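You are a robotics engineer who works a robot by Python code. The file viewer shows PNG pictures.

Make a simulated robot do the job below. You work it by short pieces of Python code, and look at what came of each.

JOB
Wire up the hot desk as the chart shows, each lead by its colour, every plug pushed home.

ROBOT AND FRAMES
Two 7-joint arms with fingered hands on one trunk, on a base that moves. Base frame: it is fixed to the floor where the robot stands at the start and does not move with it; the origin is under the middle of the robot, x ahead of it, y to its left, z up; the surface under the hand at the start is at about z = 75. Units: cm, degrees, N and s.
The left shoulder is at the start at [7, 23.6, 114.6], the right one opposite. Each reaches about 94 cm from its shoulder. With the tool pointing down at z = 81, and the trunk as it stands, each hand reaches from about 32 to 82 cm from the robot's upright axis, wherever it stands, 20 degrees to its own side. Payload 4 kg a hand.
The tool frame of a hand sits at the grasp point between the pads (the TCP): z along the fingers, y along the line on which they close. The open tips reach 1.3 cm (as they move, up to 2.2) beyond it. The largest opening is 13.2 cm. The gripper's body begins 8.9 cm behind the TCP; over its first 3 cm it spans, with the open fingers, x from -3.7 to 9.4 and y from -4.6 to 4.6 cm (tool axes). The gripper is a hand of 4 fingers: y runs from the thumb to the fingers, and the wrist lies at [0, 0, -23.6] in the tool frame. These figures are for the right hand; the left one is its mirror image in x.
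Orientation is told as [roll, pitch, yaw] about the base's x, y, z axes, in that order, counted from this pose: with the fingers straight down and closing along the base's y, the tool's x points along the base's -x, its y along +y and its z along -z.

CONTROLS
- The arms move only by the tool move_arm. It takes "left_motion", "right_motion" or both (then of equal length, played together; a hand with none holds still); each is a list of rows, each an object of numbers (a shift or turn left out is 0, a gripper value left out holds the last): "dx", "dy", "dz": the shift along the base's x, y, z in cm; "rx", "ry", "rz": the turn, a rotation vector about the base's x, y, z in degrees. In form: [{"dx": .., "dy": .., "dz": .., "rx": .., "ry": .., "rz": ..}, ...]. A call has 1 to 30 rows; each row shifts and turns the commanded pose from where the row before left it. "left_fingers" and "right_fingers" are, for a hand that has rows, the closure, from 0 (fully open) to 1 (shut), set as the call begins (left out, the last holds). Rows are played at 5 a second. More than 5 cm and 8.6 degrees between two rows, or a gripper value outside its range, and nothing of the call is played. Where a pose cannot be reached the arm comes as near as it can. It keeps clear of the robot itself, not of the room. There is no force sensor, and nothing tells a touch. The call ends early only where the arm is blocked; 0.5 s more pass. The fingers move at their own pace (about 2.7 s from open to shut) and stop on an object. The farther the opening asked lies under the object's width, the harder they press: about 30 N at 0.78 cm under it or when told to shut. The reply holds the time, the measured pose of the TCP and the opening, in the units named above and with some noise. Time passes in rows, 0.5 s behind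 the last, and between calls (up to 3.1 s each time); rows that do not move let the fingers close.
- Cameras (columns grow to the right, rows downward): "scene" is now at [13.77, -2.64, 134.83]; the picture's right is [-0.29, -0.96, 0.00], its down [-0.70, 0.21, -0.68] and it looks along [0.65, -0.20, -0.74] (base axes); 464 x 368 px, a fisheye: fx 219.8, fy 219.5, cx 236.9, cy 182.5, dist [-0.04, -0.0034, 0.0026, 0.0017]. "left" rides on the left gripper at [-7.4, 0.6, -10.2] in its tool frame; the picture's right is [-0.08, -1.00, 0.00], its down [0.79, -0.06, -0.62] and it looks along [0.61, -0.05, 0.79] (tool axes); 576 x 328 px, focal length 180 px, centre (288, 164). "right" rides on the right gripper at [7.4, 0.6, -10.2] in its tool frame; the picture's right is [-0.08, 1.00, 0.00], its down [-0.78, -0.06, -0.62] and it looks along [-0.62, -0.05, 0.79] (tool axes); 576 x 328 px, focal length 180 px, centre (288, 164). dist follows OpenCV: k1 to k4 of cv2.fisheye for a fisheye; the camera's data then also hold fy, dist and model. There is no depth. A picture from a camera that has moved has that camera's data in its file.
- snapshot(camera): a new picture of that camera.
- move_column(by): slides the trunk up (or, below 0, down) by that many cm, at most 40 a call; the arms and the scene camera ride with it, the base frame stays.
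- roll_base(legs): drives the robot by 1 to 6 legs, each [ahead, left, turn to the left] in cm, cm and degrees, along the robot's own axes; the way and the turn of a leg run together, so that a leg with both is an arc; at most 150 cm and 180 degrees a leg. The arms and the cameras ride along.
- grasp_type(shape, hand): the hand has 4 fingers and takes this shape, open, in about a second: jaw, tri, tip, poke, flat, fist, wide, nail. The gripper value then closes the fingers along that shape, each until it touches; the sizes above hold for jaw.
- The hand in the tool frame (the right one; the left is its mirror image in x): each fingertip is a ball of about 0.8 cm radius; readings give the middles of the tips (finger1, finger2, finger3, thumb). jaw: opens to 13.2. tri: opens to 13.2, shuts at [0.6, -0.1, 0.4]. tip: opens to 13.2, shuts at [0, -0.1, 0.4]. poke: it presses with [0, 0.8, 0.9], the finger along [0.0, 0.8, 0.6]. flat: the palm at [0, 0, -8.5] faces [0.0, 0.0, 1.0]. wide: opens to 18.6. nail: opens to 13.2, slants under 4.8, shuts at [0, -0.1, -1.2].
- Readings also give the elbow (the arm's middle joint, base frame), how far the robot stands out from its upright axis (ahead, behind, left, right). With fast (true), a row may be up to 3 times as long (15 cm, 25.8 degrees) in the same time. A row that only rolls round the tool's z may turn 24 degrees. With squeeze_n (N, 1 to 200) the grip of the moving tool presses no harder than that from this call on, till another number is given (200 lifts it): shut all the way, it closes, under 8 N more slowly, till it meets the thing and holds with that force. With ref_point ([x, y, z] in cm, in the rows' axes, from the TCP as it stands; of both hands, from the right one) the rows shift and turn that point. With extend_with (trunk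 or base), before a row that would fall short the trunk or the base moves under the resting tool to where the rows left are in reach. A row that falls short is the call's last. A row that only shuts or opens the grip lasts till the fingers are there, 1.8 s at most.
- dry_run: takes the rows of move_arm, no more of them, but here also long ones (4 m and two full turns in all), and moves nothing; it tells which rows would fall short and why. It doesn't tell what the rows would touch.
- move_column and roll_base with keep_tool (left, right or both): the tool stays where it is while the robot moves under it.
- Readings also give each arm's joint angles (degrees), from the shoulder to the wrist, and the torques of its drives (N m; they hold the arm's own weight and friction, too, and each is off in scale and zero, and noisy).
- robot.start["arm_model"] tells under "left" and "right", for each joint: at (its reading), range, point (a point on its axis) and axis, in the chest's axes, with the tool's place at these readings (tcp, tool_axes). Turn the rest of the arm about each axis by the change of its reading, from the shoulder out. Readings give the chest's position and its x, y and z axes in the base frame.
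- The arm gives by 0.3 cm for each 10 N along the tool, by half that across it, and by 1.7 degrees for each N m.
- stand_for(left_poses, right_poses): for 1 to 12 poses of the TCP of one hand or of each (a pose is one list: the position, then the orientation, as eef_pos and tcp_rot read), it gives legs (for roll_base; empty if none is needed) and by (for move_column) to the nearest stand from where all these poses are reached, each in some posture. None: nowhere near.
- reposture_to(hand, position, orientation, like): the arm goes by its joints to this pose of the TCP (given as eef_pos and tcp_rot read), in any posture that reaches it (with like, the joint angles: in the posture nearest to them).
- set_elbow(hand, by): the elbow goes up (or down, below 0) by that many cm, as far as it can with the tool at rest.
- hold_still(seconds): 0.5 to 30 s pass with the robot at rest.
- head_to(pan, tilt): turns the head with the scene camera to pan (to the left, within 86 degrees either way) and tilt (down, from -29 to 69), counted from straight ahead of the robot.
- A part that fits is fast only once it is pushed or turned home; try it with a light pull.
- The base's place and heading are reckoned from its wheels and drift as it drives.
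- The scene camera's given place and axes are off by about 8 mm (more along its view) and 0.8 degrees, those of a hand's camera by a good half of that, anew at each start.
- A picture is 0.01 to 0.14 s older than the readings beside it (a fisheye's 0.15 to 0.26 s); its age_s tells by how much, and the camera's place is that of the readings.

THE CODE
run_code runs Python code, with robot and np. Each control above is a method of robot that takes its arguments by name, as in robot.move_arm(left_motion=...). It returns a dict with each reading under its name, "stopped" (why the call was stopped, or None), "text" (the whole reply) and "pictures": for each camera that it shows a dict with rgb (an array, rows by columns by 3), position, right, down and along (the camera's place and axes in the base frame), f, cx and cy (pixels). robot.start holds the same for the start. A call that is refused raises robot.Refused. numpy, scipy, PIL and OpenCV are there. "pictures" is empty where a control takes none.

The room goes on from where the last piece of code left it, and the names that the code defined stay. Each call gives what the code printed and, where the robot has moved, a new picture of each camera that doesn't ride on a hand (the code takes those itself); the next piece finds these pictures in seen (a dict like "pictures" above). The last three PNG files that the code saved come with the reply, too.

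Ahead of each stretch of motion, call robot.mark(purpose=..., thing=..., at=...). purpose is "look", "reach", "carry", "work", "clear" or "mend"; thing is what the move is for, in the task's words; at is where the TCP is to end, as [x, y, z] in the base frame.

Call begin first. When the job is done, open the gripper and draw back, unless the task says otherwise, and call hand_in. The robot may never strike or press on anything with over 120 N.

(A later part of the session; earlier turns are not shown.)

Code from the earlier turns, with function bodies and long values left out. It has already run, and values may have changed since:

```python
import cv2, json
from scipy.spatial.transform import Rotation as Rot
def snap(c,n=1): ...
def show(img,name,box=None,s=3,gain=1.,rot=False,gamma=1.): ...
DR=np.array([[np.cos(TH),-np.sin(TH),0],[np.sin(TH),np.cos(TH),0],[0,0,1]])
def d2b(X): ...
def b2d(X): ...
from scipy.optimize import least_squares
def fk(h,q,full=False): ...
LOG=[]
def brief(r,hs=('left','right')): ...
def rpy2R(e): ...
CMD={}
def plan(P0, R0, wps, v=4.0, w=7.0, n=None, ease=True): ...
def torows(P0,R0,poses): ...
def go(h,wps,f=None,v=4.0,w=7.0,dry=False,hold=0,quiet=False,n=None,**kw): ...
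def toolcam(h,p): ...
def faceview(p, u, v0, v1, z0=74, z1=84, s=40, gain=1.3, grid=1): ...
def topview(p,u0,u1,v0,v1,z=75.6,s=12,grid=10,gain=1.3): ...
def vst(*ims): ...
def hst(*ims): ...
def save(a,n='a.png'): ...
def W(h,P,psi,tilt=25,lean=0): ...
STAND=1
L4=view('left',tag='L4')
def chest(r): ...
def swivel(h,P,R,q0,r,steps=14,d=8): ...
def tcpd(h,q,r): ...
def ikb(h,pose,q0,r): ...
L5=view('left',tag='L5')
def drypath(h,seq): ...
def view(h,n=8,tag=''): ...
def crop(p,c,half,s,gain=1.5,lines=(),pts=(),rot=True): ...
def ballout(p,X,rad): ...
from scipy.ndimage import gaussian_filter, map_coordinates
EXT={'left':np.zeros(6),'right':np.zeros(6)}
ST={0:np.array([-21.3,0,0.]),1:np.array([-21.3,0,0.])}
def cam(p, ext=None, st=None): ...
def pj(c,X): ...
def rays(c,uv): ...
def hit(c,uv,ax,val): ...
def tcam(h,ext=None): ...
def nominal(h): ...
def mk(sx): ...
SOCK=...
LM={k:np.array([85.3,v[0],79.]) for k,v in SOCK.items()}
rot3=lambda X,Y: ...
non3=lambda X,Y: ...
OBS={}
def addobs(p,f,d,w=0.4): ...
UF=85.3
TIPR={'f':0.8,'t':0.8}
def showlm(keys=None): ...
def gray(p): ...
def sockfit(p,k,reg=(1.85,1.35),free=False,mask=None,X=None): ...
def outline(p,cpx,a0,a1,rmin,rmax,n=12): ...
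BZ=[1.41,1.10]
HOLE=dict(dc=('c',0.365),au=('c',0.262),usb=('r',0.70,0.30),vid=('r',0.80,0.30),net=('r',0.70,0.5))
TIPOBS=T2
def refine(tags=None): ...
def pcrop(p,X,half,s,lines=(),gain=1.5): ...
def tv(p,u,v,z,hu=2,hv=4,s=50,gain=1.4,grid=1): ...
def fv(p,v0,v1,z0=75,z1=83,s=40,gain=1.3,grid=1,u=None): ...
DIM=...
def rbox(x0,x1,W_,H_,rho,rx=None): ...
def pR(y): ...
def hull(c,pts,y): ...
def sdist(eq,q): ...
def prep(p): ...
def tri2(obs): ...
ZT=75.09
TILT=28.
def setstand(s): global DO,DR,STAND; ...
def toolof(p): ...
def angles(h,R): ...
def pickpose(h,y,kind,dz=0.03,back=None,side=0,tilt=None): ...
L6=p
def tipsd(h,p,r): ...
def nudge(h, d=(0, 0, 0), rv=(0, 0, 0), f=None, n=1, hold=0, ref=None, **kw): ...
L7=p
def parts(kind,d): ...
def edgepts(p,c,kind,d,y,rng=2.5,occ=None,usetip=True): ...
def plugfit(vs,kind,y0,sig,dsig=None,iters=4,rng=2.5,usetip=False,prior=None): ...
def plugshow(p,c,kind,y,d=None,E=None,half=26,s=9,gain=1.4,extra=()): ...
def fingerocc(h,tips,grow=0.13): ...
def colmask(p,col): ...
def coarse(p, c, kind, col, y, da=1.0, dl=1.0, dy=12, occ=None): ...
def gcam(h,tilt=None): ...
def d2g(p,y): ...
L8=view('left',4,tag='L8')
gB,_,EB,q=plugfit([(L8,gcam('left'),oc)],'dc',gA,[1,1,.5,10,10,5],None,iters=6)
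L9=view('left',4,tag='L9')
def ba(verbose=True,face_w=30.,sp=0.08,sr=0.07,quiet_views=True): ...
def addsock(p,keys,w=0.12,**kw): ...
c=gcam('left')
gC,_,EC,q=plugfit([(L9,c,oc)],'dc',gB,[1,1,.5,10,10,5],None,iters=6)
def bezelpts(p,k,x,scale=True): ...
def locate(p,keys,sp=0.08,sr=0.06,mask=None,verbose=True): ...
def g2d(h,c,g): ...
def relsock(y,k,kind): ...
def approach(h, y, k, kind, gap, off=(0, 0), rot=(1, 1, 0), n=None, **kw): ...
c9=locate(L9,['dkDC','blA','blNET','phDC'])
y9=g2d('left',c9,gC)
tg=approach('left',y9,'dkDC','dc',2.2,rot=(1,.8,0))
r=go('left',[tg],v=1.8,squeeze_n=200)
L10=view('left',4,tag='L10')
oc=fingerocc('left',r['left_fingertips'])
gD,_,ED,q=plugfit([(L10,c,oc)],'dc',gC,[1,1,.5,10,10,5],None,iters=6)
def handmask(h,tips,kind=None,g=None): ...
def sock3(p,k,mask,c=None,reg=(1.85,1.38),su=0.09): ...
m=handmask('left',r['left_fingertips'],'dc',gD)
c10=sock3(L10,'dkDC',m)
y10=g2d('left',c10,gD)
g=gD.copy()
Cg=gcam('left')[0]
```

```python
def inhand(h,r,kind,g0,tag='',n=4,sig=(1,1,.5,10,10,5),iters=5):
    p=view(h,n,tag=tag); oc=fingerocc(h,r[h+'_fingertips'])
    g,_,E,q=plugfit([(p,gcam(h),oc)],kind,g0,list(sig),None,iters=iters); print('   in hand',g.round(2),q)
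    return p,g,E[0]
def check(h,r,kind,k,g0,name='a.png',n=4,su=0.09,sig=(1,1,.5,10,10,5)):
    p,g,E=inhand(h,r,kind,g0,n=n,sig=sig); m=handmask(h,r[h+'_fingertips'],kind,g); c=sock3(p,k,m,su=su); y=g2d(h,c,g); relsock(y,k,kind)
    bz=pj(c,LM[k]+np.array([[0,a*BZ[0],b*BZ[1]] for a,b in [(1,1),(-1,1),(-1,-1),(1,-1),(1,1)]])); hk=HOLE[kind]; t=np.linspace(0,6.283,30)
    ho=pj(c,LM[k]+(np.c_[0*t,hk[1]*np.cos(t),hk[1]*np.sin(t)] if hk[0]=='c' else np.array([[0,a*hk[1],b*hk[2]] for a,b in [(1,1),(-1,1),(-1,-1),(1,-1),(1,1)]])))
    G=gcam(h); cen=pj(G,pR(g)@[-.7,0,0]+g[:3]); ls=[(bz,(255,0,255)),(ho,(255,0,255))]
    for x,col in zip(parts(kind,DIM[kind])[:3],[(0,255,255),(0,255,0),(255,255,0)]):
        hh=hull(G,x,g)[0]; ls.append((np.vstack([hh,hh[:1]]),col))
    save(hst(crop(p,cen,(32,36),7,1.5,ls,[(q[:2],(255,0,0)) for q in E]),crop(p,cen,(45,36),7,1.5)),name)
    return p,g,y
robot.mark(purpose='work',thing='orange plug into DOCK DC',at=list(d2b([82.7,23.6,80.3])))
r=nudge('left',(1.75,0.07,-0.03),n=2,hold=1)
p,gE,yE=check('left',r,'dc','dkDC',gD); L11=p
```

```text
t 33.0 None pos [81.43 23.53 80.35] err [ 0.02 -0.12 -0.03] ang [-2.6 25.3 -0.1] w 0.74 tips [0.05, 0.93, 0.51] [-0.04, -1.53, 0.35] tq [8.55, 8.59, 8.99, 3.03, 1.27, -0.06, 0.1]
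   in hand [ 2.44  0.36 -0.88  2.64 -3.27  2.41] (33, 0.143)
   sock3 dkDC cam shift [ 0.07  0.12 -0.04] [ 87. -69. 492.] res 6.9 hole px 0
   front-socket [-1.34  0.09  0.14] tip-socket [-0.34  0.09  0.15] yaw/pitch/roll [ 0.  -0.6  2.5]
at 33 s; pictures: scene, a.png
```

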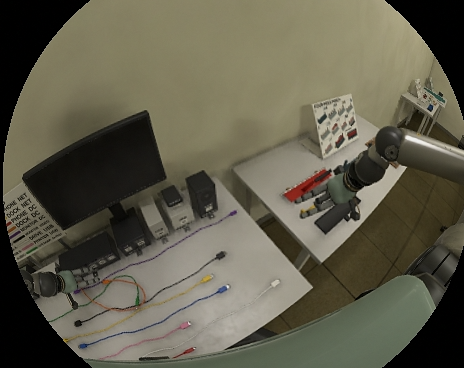

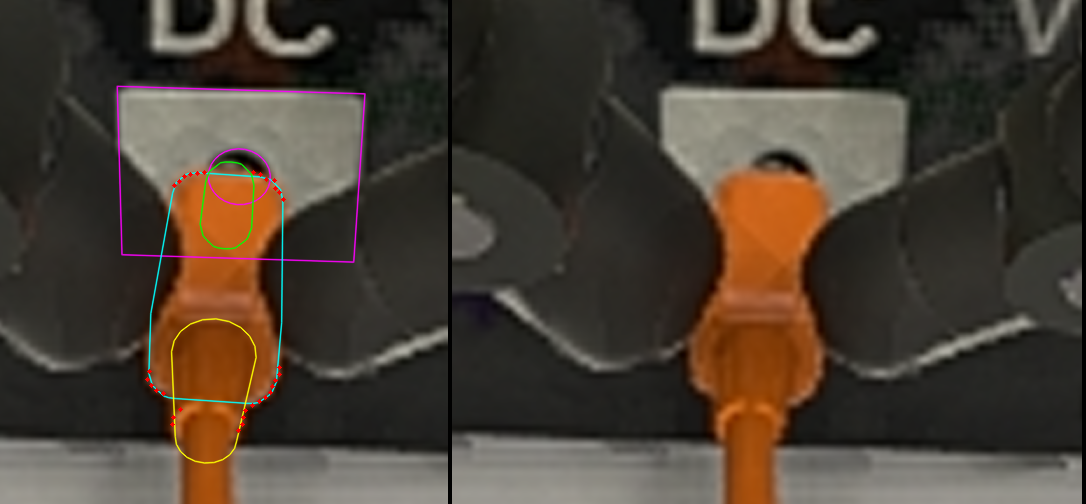

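```python
print(toolof(L11)[0].round(2),b2d(CMD['left'][0]).round(2))
def rowsd(h,ds,f=None,**kw):
    P0,R0=CMD[h]; poses=[]; P=P0.copy()
    for d in ds: P=P+DR@np.array(d,float); poses.append((P,R0))
    a={h+'_motion':torows(P0,R0,poses)}; a.update(kw)
    if f is not None: a[h+'_fingers']=float(f)
    r=robot.move_arm(**a); CMD[h]=poses[-1]; LOG.append(r)
    e=(np.array(r[h+'_eef_pos'])-CMD[h][0])@DR
    print('t',r['clock'],r['stopped'],'pos',b2d(r[h+'_eef_pos']).round(2),'err',e.round(2),'ang',angles(h,DR.T@rpy2R(r[h+'_tcp_rot'])).round(1),'w',r[h+'_grip_width'],'tips',r[h+'_fingertips'],'tq',r[h+'_joint torques'])
    return r
r=rowsd('left',[(0.1,-0.08,-0.1),(0.25,0,0),(0.25,0,0),(0.25,0,0),(0,0,0)])
p,gF,yF=check('left',r,'dc','dkDC',gE); print(toolof(p)[0].round(2),b2d(CMD['left'][0]).round(2))
```

```text
[81.49 23.65 80.36] [81.41 23.65 80.38]
t 34.8 None pos [82.06 23.5  80.07] err [-0.2  -0.07 -0.21] ang [-2.5 25.3 -0.1] w 0.77 tips [[-2.28, 8.96, -0.18], [0.05, 0.93, 0.51], [2.23, 7.97, 0.39], [-0.03, -1.44, 0.29]] tq [10.48, 7.07, 10.33, 2.1, 1.7, -0.42, 0.13]
   in hand [ 2.45  0.31 -0.92  2.37 -2.96  3.3 ] (35, 0.065)
   sock3 dkDC cam shift [0.01 0.16 0.  ] [ 7.6000000e+01 -6.2000000e+01 -1.5137954e+12] res 9.6 hole px 0
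   front-socket [-0.72  0.   -0.04] tip-socket [ 0.28 -0.   -0.04] yaw/pitch/roll [-0.3 -0.2  3.3]
[82.16 23.56 80.18] [82.26 23.57 80.28]
at 35 s; pictures: scene, a.png
```

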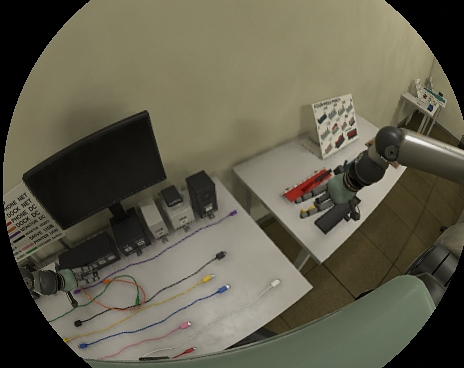

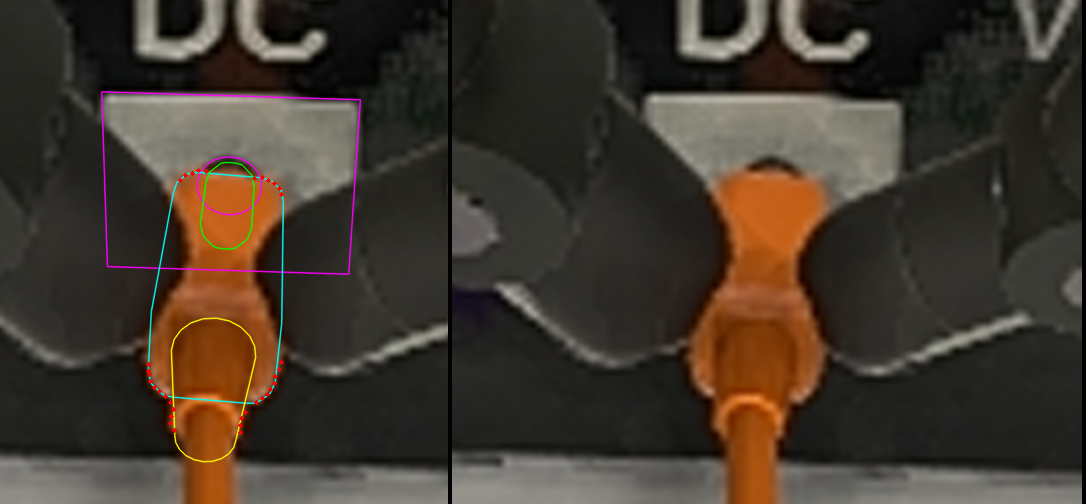

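```python
r=rowsd('left',[(0.25,0,0),(0.25,0,0),(0.25,0,0),(0.1,0,0),(0,0,0)])
p,gG,yG=check('left',r,'dc','dkDC',gF); print(toolof(p)[0].round(2),b2d(CMD['left'][0]).round(2))
show(p,'b.png',None,2,1.4,rot=True)
```

```text
t 35.9 None pos [82.4  23.56 80.16] err [-0.71 -0.01 -0.12] ang [-2.7 24.9 -0.2] w 0.84 tips [[-2.28, 8.96, -0.18], [0.05, 0.93, 0.51], [2.23, 7.97, 0.39], [0.0, -1.3, 0.2]] tq [13.54, 7.29, 13.91, 0.33, 3.37, -0.97, 0.13]
   in hand [ 2.33  0.31 -0.85  3.1  -2.09  4.69] (34, 0.082)
   sock3 dkDC cam shift [0.03 0.1  0.02] [ 62. -50.  -0.] res 8.4 hole px 0
   front-socket [-0.6   0.02  0.02] tip-socket [0.4  0.03 0.01] yaw/pitch/roll [0.6 1.  4.7]
[82.38 23.63 80.17] [83.11 23.57 80.28]
at 36 s; pictures: scene, a.png, b.png
```

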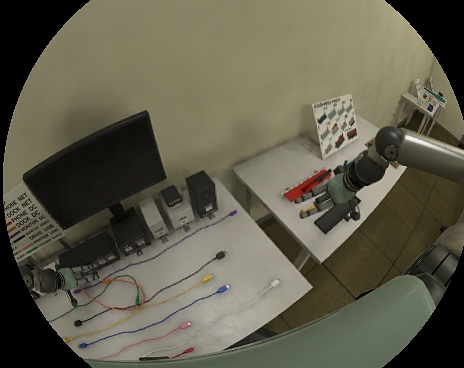

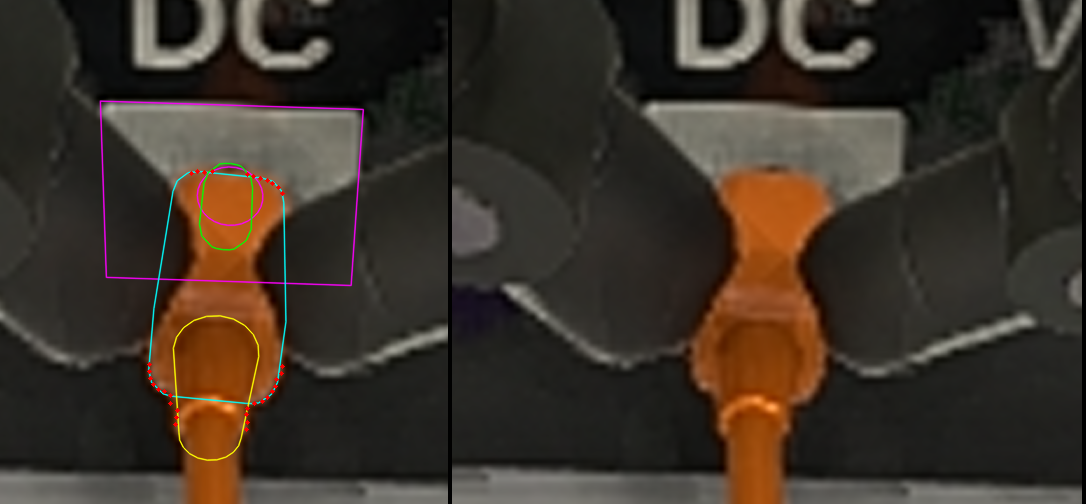

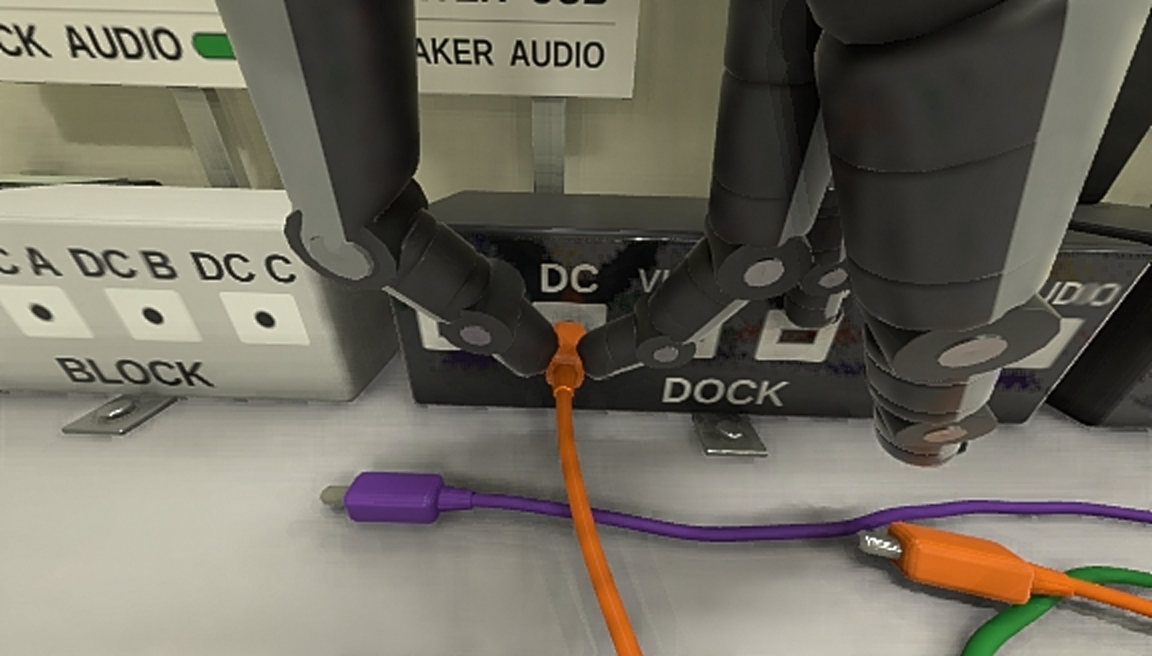

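```python
def wrench(h,r1,r0,full=False):
    c,A=chest(r1); p_,Rt,pts,axs=fk(h,r1[h+'_joint angles'],True)
    J=np.r_[np.cross(axs,p_-pts).T/100,axs.T]; dt=np.array(r1[h+'_joint torques'])-np.array(r0[h+'_joint torques']); wt=1/np.array([1,1,1,.6,.2,.2,.1])
    F=np.linalg.lstsq(J[:3].T*wt[:,None],dt*wt,rcond=None)[0]; res=dt-J[:3].T@F
    print('   push force (desk)',(DR.T@A@F).round(1),'res',res.round(2))
    return DR.T@A@F
wrench('left',LOG[-1],LOG[-3]); wrench('left',LOG[-2],LOG[-3]); wrench('left',LOG[-3],LOG[-4])
S4=snap('scene',6); show(S4,'a.png',(10,230,170,340),9,1.5)
c_=(cam(L9)); 
save(hst(pcrop(L5,LM['speaker'],16,14),pcrop(L10,LM['dkDC'],16,14),pcrop(L4,LM['printer'],16,14),pcrop(L8,LM['speaker'],16,14)),'b.png')
```

```text
push force (desk) [10.2  0.1 -1.4] res [ 0.84 -0.66  0.82 -0.33 -0.15  0.05  0.03]
   push force (desk) [ 3.5  0.1 -1.9] res [ 1.05 -1.14  0.46 -0.01 -0.16 -0.07  0.03]
   push force (desk) [ 1.4  0.2 -1.9] res [ 0.83  0.49  0.32 -0.63 -0.06  0.23 -0.06]
at 36 s; pictures: a.png, b.png
```

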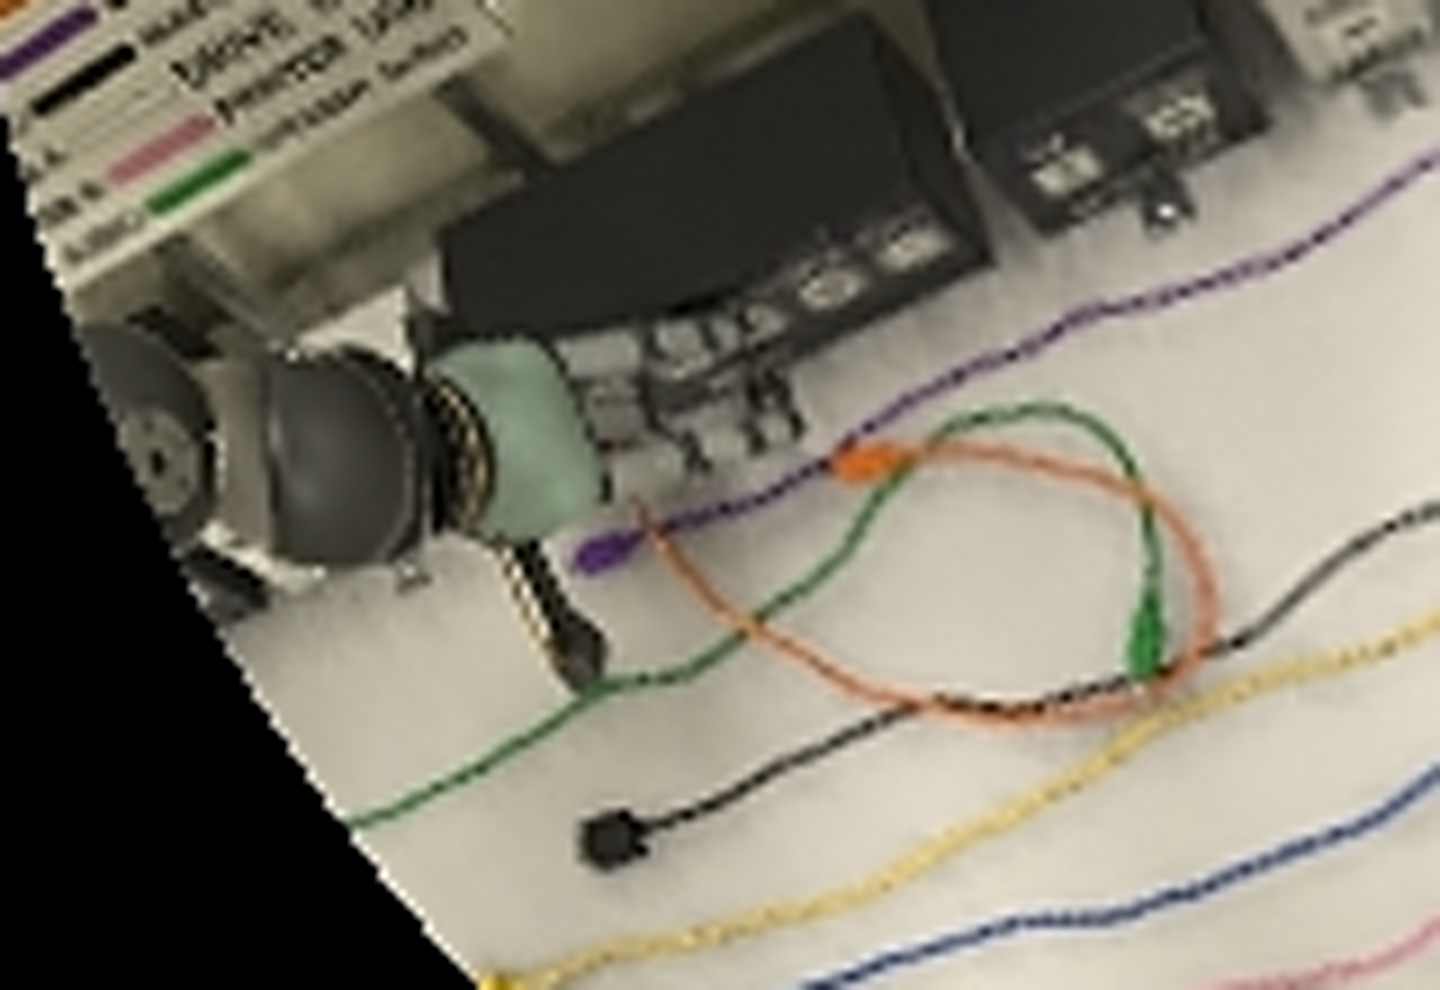

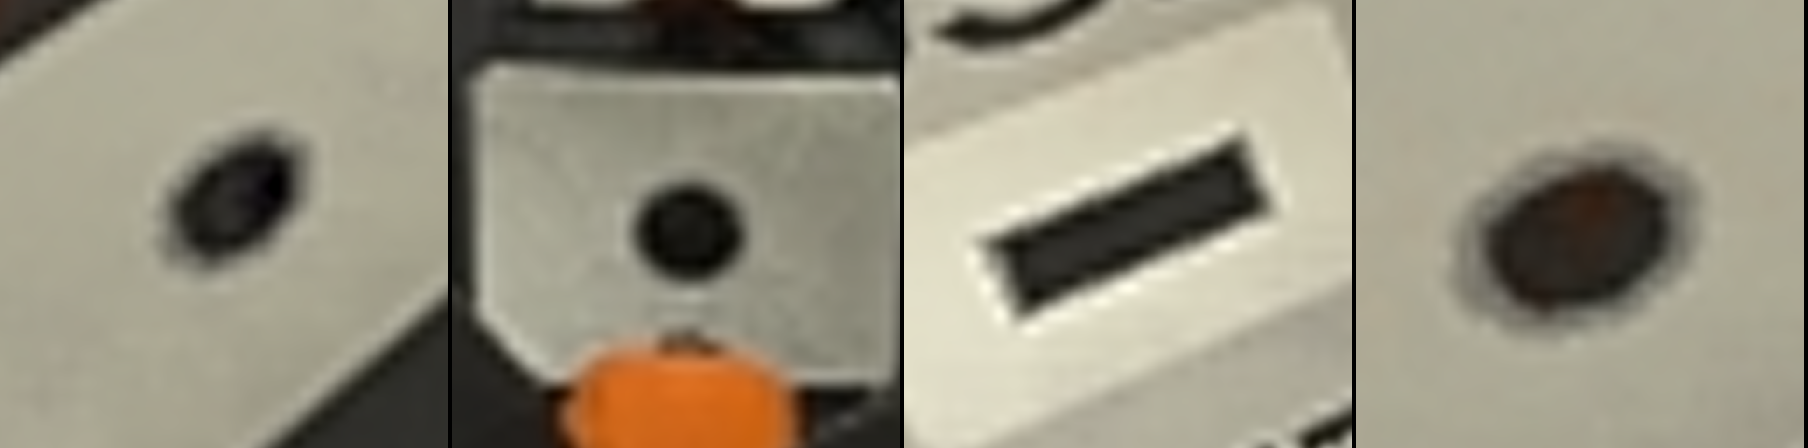

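```python
rfree=LOG[-3]
r=rowsd('left',[(0.25,0,0),(0.25,0,0),(0,0,0)]); wrench('left',r,rfree)
p,gH,yH=check('left',r,'dc','dkDC',gG); print(toolof(p)[0].round(2),b2d(CMD['left'][0]).round(2))
```

```text
t 36.6 None pos [82.73 23.67 80.1 ] err [-0.87  0.1  -0.18] ang [-3.2 24.8 -0.1] w 0.84 tips [[-2.28, 8.96, -0.18], [0.05, 0.93, 0.51], [2.23, 7.97, 0.39], [0.0, -1.3, 0.2]] tq [14.63, 6.99, 14.23, 0.34, 4.07, -1.19, 0.32]
   push force (desk) [12.6 -0.3 -1.4] res [ 0.77 -0.56  0.02 -0.04 -0.08 -0.03  0.22]
   in hand [ 2.3   0.3  -0.82  2.93 -2.04  2.31] (31, 0.143)
   sock3 dkDC cam shift [ 0.01  0.12 -0.05] [ 46. -36.  -0.] res 8.6 hole px 0
   front-socket [-0.24  0.02  0.04] tip-socket [0.76 0.02 0.02] yaw/pitch/roll [-0.2  1.1  2.4]
[82.79 23.65 80.22] [83.61 23.57 80.28]
at 37 s; pictures: scene, a.png
```

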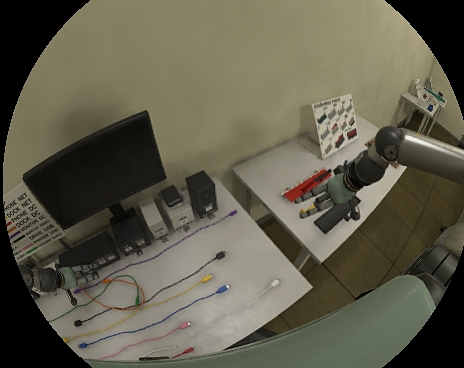

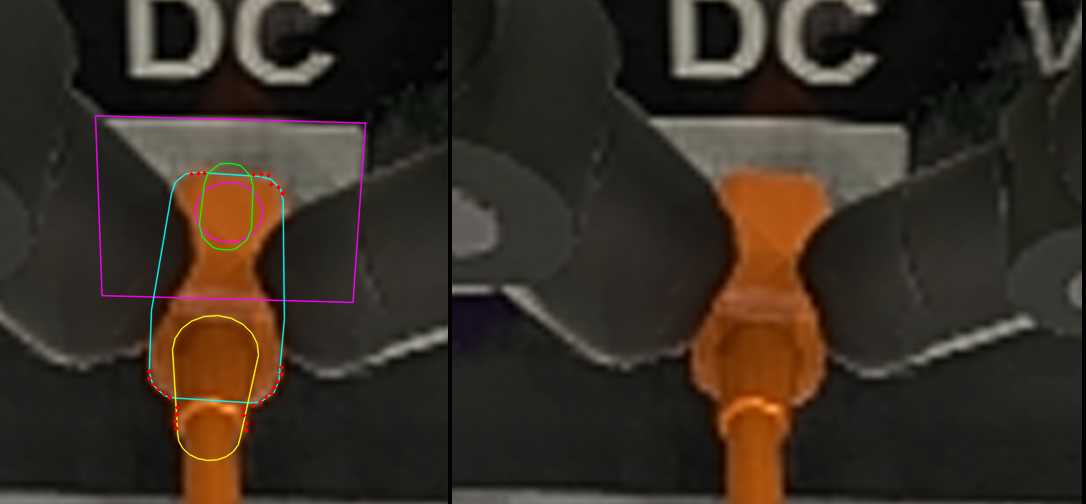

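```python
r=nudge('left',(0.6,0,0),(0,0,-3),n=3,hold=1,ref=toolof(p)[0]+[0.25,0.3,-0.4]); wrench('left',r,rfree); print(r['left_fingertips'])
g0=gH.copy(); g0[3]+=3; g0[1]+=0.11
p,gI,yI=check('left',r,'dc','dkDC',g0); print(toolof(p)[0].round(2),b2d(CMD['left'][0]).round(2))
```

```text
t 37.5 None pos [82.83 23.57 80.07] err [-1.36  0.03 -0.21] ang [-5.7 24.4  0.1] w 0.86 tips [0.05, 0.93, 0.51] [0.0, -1.3, 0.2] tq [17.58, 5.58, 17.77, -1.21, 5.66, -1.88, 0.03]
   push force (desk) [20.1 -0.5 -3. ] res [ 0.85 -1.21  0.75 -0.02 -0.17 -0.08 -0.07]
[[-2.28, 8.96, -0.18], [0.05, 0.93, 0.51], [2.23, 7.97, 0.39], [0.0, -1.3, 0.2]]
   in hand [ 2.06  0.34 -0.67  5.32 -2.96  4.14] (33, 0.106)
   sock3 dkDC cam shift [ 0.01  0.   -0.06] [ 38. -29.   0.] res 6.9 hole px 0
   front-socket [-0.35  0.02  0.13] tip-socket [0.65 0.01 0.12] yaw/pitch/roll [-0.4  0.6  4.6]
[82.91 23.8  80.17] [84.19 23.54 80.28]
at 38 s; pictures: scene, a.png
```

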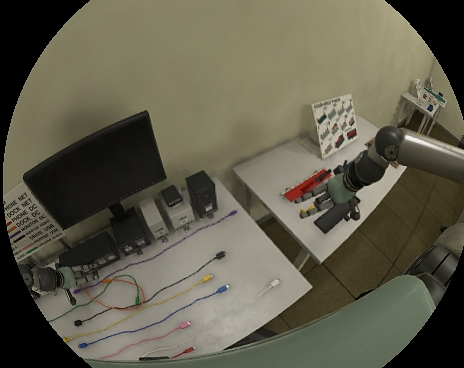

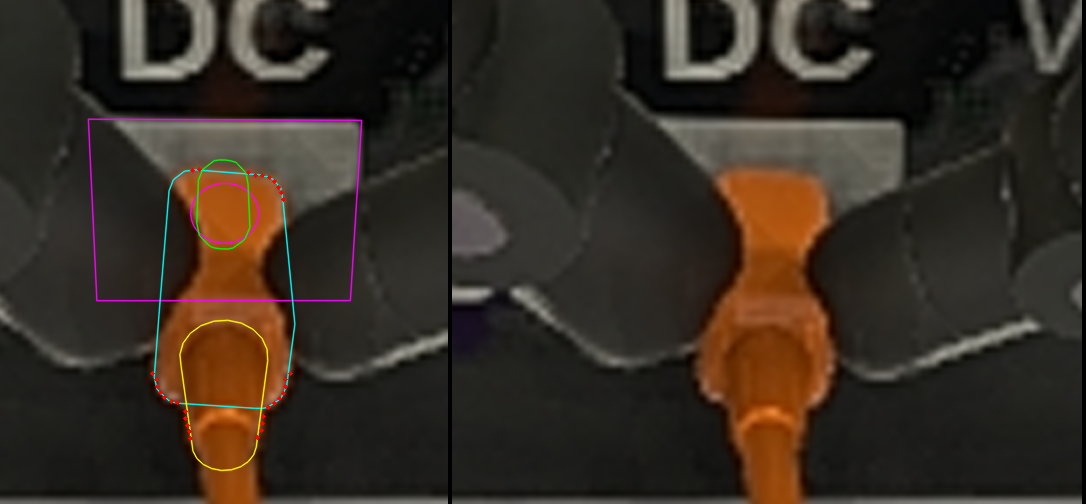

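```python
r=rowsd('left',[(-0.8,0,0),(-0.85,0,0),(0,0,0)]); wrench('left',r,rfree)
p,gJ,yJ=check('left',r,'dc','dkDC',gI); print(toolof(p)[0].round(2),b2d(CMD['left'][0]).round(2))
```

```text
t 38.2 None pos [82.78 23.43 80.17] err [ 0.24 -0.11 -0.11] ang [-5.3 25.4  0.1] w 0.83 tips [[-2.28, 8.96, -0.18], [0.05, 0.93, 0.51], [2.23, 7.97, 0.39], [0.0, -1.3, 0.2]] tq [8.88, 7.95, 8.71, 4.73, 0.92, 0.5, 0.04]
   push force (desk) [-3.7 -1.6  3.2] res [ 0.6  -0.33 -0.01 -0.05 -0.06 -0.01 -0.06]
   in hand [ 2.09  0.38 -0.69  5.49 -1.15  4.68] (33, 0.079)
   sock3 dkDC cam shift [-0.08  0.11  0.14] [ 49. -39.  -0.] res 7.1 hole px 0
   front-socket [-0.62  0.04  0.24] tip-socket [0.38 0.05 0.21] yaw/pitch/roll [0.3 1.5 4.9]
[82.67 23.66 80.07] [82.54 23.54 80.28]
at 38 s; pictures: scene, a.png
```

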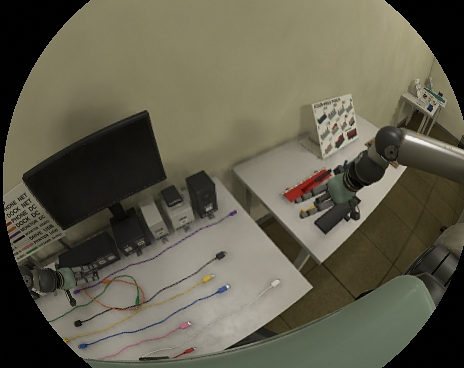

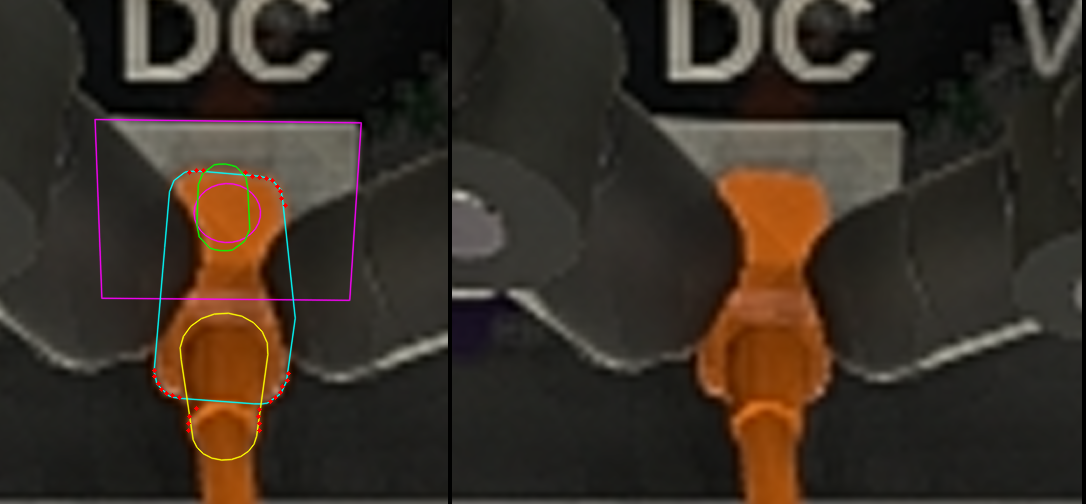

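```python
robot.mark(purpose='clear',thing='orange plug in DOCK DC',at=list(d2b([78,15,87])))
def release(h,wps,f=0.76,hold=2,**kw):
    P0,R0=CMD[h]; poses=[(P0,R0)]*hold+plan(P0,R0,wps,**kw); rows=torows(P0,R0,poses)
    r=robot.move_arm(**{h+'_motion':rows,h+'_fingers':f}); CMD[h]=poses[-1]; brief(r,(h,)); return r
P0=b2d(CMD['left'][0])
r=release('left',[W('left',P0+[-0.8,0,2.8],-5,26),W('left',[79,16,87],-8,22)],f=0.74,v=3)
print(r['left_fingertips'])
p=view('left',6,tag='L12'); L12=p
show(p,'b.png',None,2,1.4,rot=True)
```

```text
t 41.2 stopped None base [19.05, -22.35, -37.9] chest [19.18, -22.77, 128.47]
  left pos(desk) [78.87 16.05 86.91] rot [-0.1, 22.2, 151.9] w 3.46 q [61.2, 88.9, -87.2, 124.4, -49.7, -29.1, 35.5]
[[-2.3, 10.17, -1.09], [0.04, 2.63, 0.57], [2.34, 10.02, -0.86], [0.05, -2.68, 0.37]]
at 41 s; pictures: scene, b.png
```

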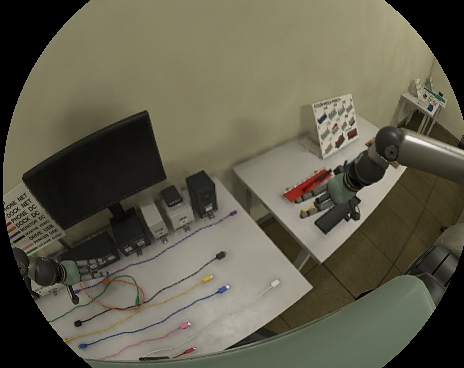

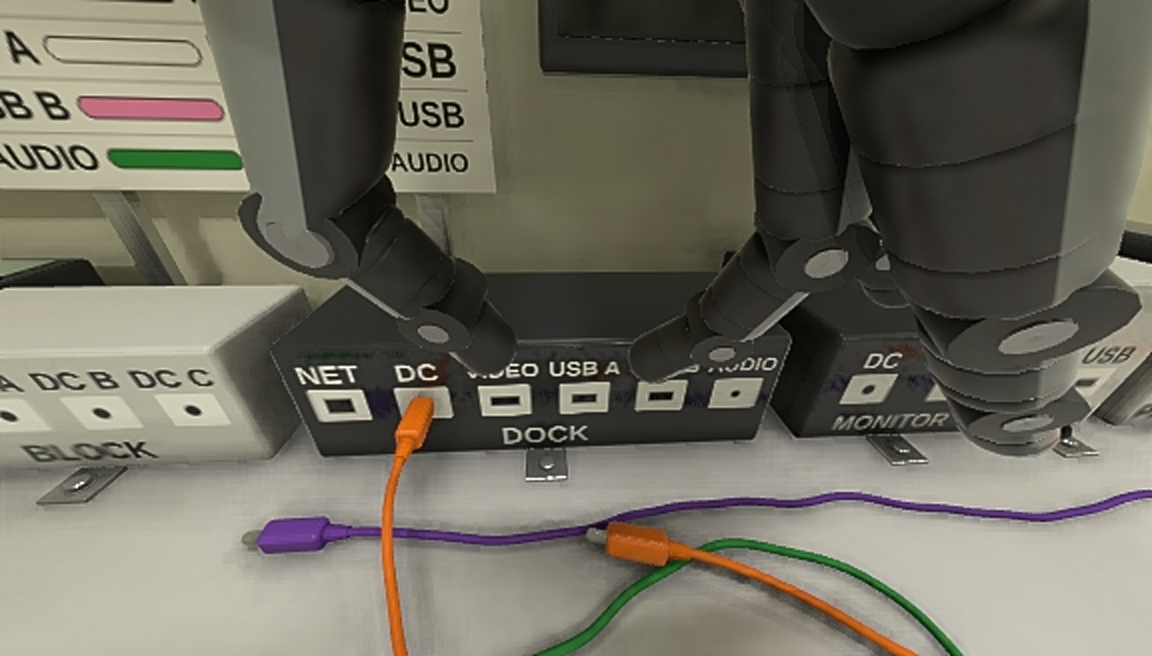

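```python
addsock(L12,['blB','blC','dkNET','dkVID','dkA','dkAU','moDC'])
s=ba()
def seated(p,c,k,kind,free=False):
    y,_,E,q=plugfit([(p,c,None)],kind,np.r_[LM[k]+[-0.1,0,0],0,0,0],[.5,.05 if free else 0,.05 if free else 0,2,2,5],None,iters=5)
    print('  seated',k,'gap',round(LM[k][0]-y[0],2),(y[:3]-LM[k])[1:].round(2),y[3:].round(1),q); return y,E[0]
c12=locate(L12,['dkVID','dkNET','dkA','blC'],verbose=False)
y,E=seated(L12,c12,'dkDC','dc'); y_,E_=seated(L12,c12,'dkDC','dc',True)
save(hst(plugshow(L12,c12,'dc',y,None,E,half=22,s=12),crop(L12,pj(c12,y[:3]-[1.7,0,0]),22,12,1.5)))
```

```text
blB [-0.17 -0.06] [ 139.  -23. -106.] 4.3
  blC [-0.16 -0.05] [ 142.  -25. -112.] 4.7
  dkNET [-0.16 -0.07] [ 137. -107. -109.] 10.6
  dkVID [-0.15 -0.09] [ 129. -101. -115.] 10.5
  dkA [-0.12 -0.1 ] [ 121.  -95. -101.] 10.3
  dkAU [-0.11 -0.1 ] [107. -79. -90.] 8.6
  moDC [-0.11 -0.11] [110. -78. -82.] 7.6
EXT L [ 0.01  0.17  0.57 -0.15  0.01  1.64] +- [0.12 0.11 0.06 0.05 0.04 0.07]
EXT R [-0.25 -0.39 -0.53 -0.52  0.13 -0.39] +- [0.17 0.13 0.12 0.06 0.07 0.12]
{0: [-20.72, -0.38, -2.33], 1: [-20.2, -0.56, -2.68]} [0.79 0.97] zs 79.171
  seated dkDC gap 0.14 [0. 0.] [ 0.1 -0.7  2.9] (73, 0.101)
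  seated dkDC gap 0.15 [-0.01  0.01] [ 0.1 -0.5  3.1] (72, 0.106)
at 41 s; pictures: a.png
```

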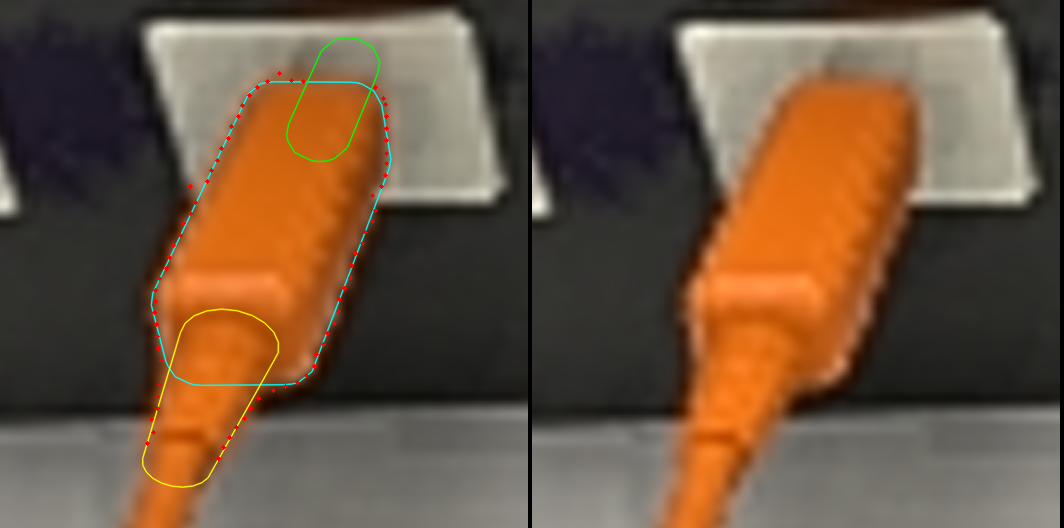

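```python
c=tcam('left')
for p_,xy,w_ in [(L12,(300,240),3.46),(L7,(335,255),0.75)]:
    print(w_,hit(c,np.array([575.25-xy[0]/2,327.25-xy[1]/2]),0,-1.05).round(2))
def tablefit(p,kind,col,y0,c=None,da=1.5,dl=1.5,dy=15,occ=None,dsig=None,show_=True,name='a.png',half=30,s=8,roll=0):
    c=cam(p) if c is None else c; y=np.array(y0,float); y[2]=ZT+DIM[kind][2]/2
    if da>0: y=coarse(p,c,kind,col,y,da,dl,dy,occ)
    y,d,E,q=plugfit([(p,c,occ)],kind,y,[1,1,0,10,0,roll],dsig,iters=5); print('   on table',y.round(2),q,d.round(2) if dsig is not None else '')
    if show_: save(hst(plugshow(p,c,kind,y,d,E[0],half=half,s=s),cv2.resize(crop(p,(287.5,163.5),(288,164),1.46,1.4),None,fx=1,fy=1)),name)
    return y
ZT=75.09
yP=tablefit(L5,'dc','purple',[80,-47,0,-92,0,0],show_=False)
P,psi,t=pickpose('left',yP,'dc'); print(P,psi)
wp=[W('left',[72,-12,89],-45,26),W('left',[75.5,-36,85],-85,TILT),W('left',[77.8,P[1]+1.2,80.2],psi-3,TILT)]
drypath('left',wp+[W('left',P-[1.2,0,0],psi-3,TILT)])
robot.mark(purpose='reach',thing='purple lead, right plug',at=list(d2b(P)))
r=go('left',wp,f=0.68)
p=view('left',6,tag='L13'); L13=p
yP=tablefit(p,'dc','purple',yP,occ=fingerocc('left',r['left_fingertips']))
```

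```text
3.46 [-1.05 -5.19 -4.44]
0.75 [-1.05 -4.67 -4.09]
   on table [ 80.45 -46.88  75.68 -89.77   0.     0.  ] (61, 0.086) 
[ 80.44409437 -44.53541722  76.43434956] -89.76908754951558
every row is in reach
t 45.3 stopped None base [19.04, -22.35, -37.9] chest [19.05, -23.01, 128.4]
  left pos(desk) [ 77.94 -43.53  79.7 ] rot [-0.2, 28.0, 66.9] w 4.13 q [68.3, 2.8, -92.7, 58.0, -48.8, -4.9, -26.4]
  rows 18 err(desk) [ 0.14 -0.2  -0.5 ] 0.18
   on table [ 80.35 -46.74  75.68 -89.69   0.     0.  ] (80, 0.151)
at 45 s; pictures: scene, a.png
```

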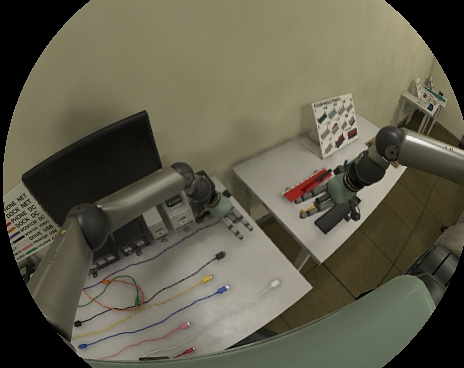

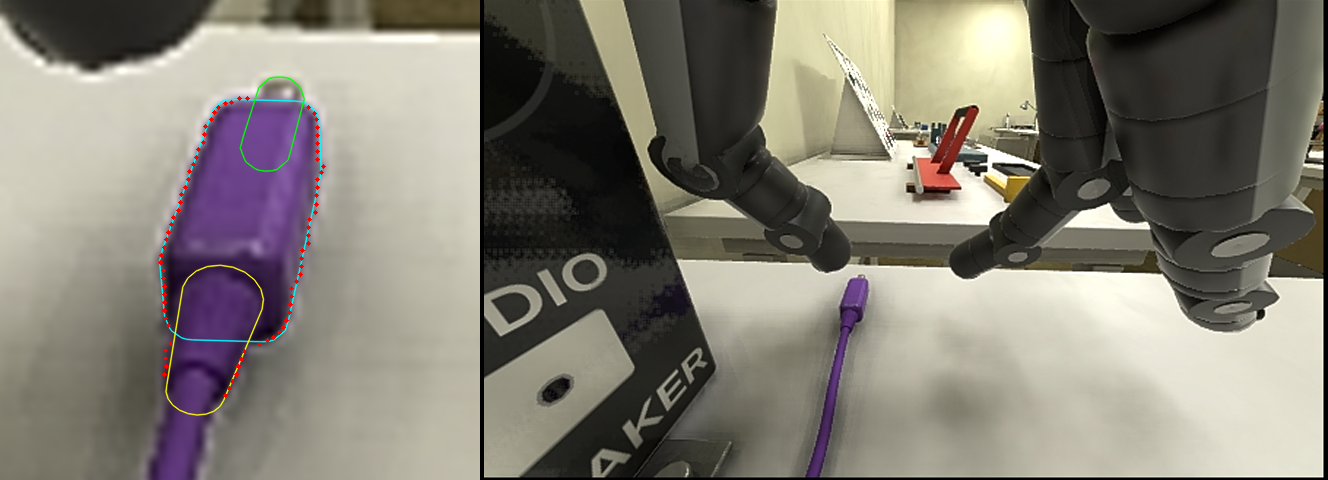

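```python
def tp(p): 
    P_,R_=toolof(p); print('   tool',P_.round(2),angles(p['h'],R_).round(1),'cmd',b2d(CMD[p['h']][0]).round(2)); return P_
tp(L13)
yP=np.array([80.4,-46.8,75.68,-89.7,0,0]); P,psi,t=pickpose('left',yP,'dc',dz=0.05)
r=go('left',[W('left',[79.15,P[1]+0.2,78.4],psi-3,t),W('left',[79.15,P[1],P[2]+0.2],psi-3,t)],v=1.6,hold=1)
p=view('left',4,tag='L14'); L14=p; tp(p); print(r['left_fingertips'])
y=tablefit(p,'dc','purple',yP,occ=fingerocc('left',r['left_fingertips']),da=.6,dl=.6,dy=6)
print(((tipsd('left',p,r)-y[:3])@pR(y)).round(2))
```

```text
tool [ 77.9  -43.41  79.84] [-92.8  28.    0.1] cmd [ 77.8  -43.34  80.2 ]
t 46.5 stopped None base [19.05, -22.35, -37.9] chest [19.02, -23.0, 128.41]
  left pos(desk) [ 79.34 -44.8   76.56] rot [-0.2, 28.2, 66.9] w 4.15 q [66.4, -3.3, -95.0, 44.7, -45.6, 0.1, -31.5]
  rows 6 err(desk) [ 0.19 -0.34 -0.09] 0.29
   tool [ 79.21 -44.71  76.44] [-92.7  28.2   0.3] cmd [ 79.15 -44.46  76.65]
[[-2.3, 10.17, -1.09], [0.06, 2.89, 0.5], [2.34, 10.02, -0.86], [0.02, -3.13, 0.34]]
   on table [ 80.4  -46.56  75.68 -88.93   0.     0.  ] (88, 0.344) 
[[ -5.07 -11.13   0.58]
 [ -1.77  -4.05   0.34]
 [ -0.87 -11.27   2.57]
 [ -1.48   1.96   0.49]]
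at 47 s; pictures: scene, a.png
```

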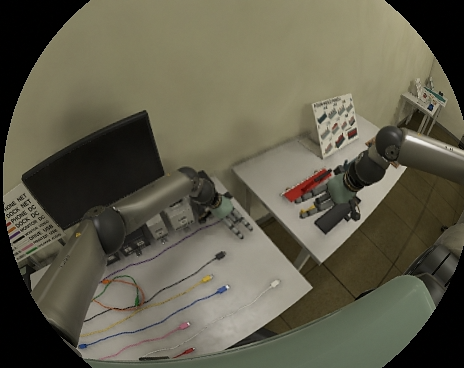

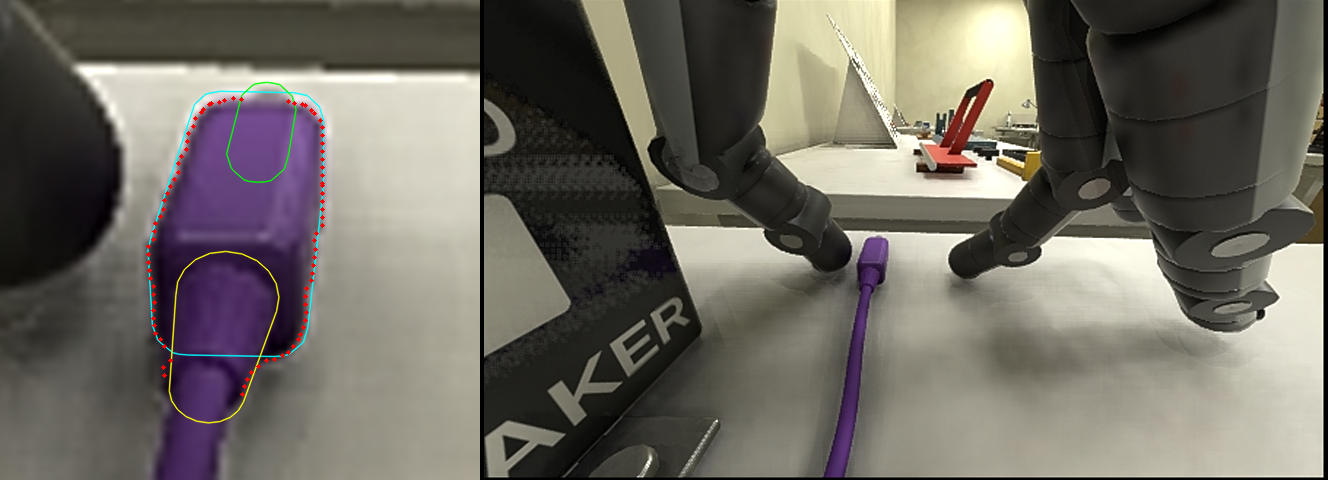

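```python
def resync(h,r,p,k=0.8):
    P_,R_=toolof(p); m=(d2b(P_)+np.array(r[h+'_eef_pos']))/2; P0,R0=CMD[h]
    Rm=DR@R_; CMD[h]=(P0+k*(m-P0),Rot.from_rotvec(0.5*k*Rot.from_matrix(Rm@R0.T).as_rotvec()).as_matrix()@R0)
resync('left',r,L14)
r=rowsd('left',[(0,0.3,-0.1)])
r=rowsd('left',[(0.1,0,0),(0.2,0,0),(0.15,0,0),(0,0,0),(0,0,0)],f=1.0,squeeze_n=25)
p=view('left',4,tag='L15'); L15=p; tp(p); oc=fingerocc('left',r['left_fingertips'])
G=gcam('left'); g=np.array([2.4,0.4,-0.86,3,0,0]); g=coarse(p,G,'dc','purple',g,.6,.6,15,oc)
g,_,E,q=plugfit([(p,G,oc)],'dc',g,[1,1,.02,10,0,5],None,iters=5); print(g.round(2),q); gP=g
save(hst(plugshow(p,G,'dc',g,None,E[0]),crop(p,pj(G,[0,0,-.5]),(50,26),9,1.7)))
```

```text
t 47.1 None pos [ 79.24 -44.59  76.6 ] err [-0.01 -0.19  0.17] ang [-92.9  28.3   0.3] w 4.22 tips [[-2.3, 10.17, -1.09], [0.06, 2.89, 0.5], [2.34, 10.02, -0.86], [0.02, -3.13, 0.34]] tq [20.46, -3.12, 6.29, 3.27, 0.22, -0.17, 0.22]
t 48.6 None pos [ 79.73 -44.45  76.49] err [ 0.03 -0.05  0.06] ang [-92.6  28.2   0.2] w 1.06 tips [[-2.3, 10.17, -1.09], [-0.03, 1.06, 0.4], [2.33, 9.92, -0.9], [0.0, -1.8, 0.45]] tq [19.76, -4.53, 6.74, 4.41, 0.03, 0.49, 0.23]
   tool [ 79.81 -44.39  76.64] [-92.6  28.2   0.3] cmd [ 79.7  -44.4   76.43]
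[ 2.18  0.36 -0.87  2.97  0.    0.42] (46, 0.217)
at 49 s; pictures: scene, a.png
```

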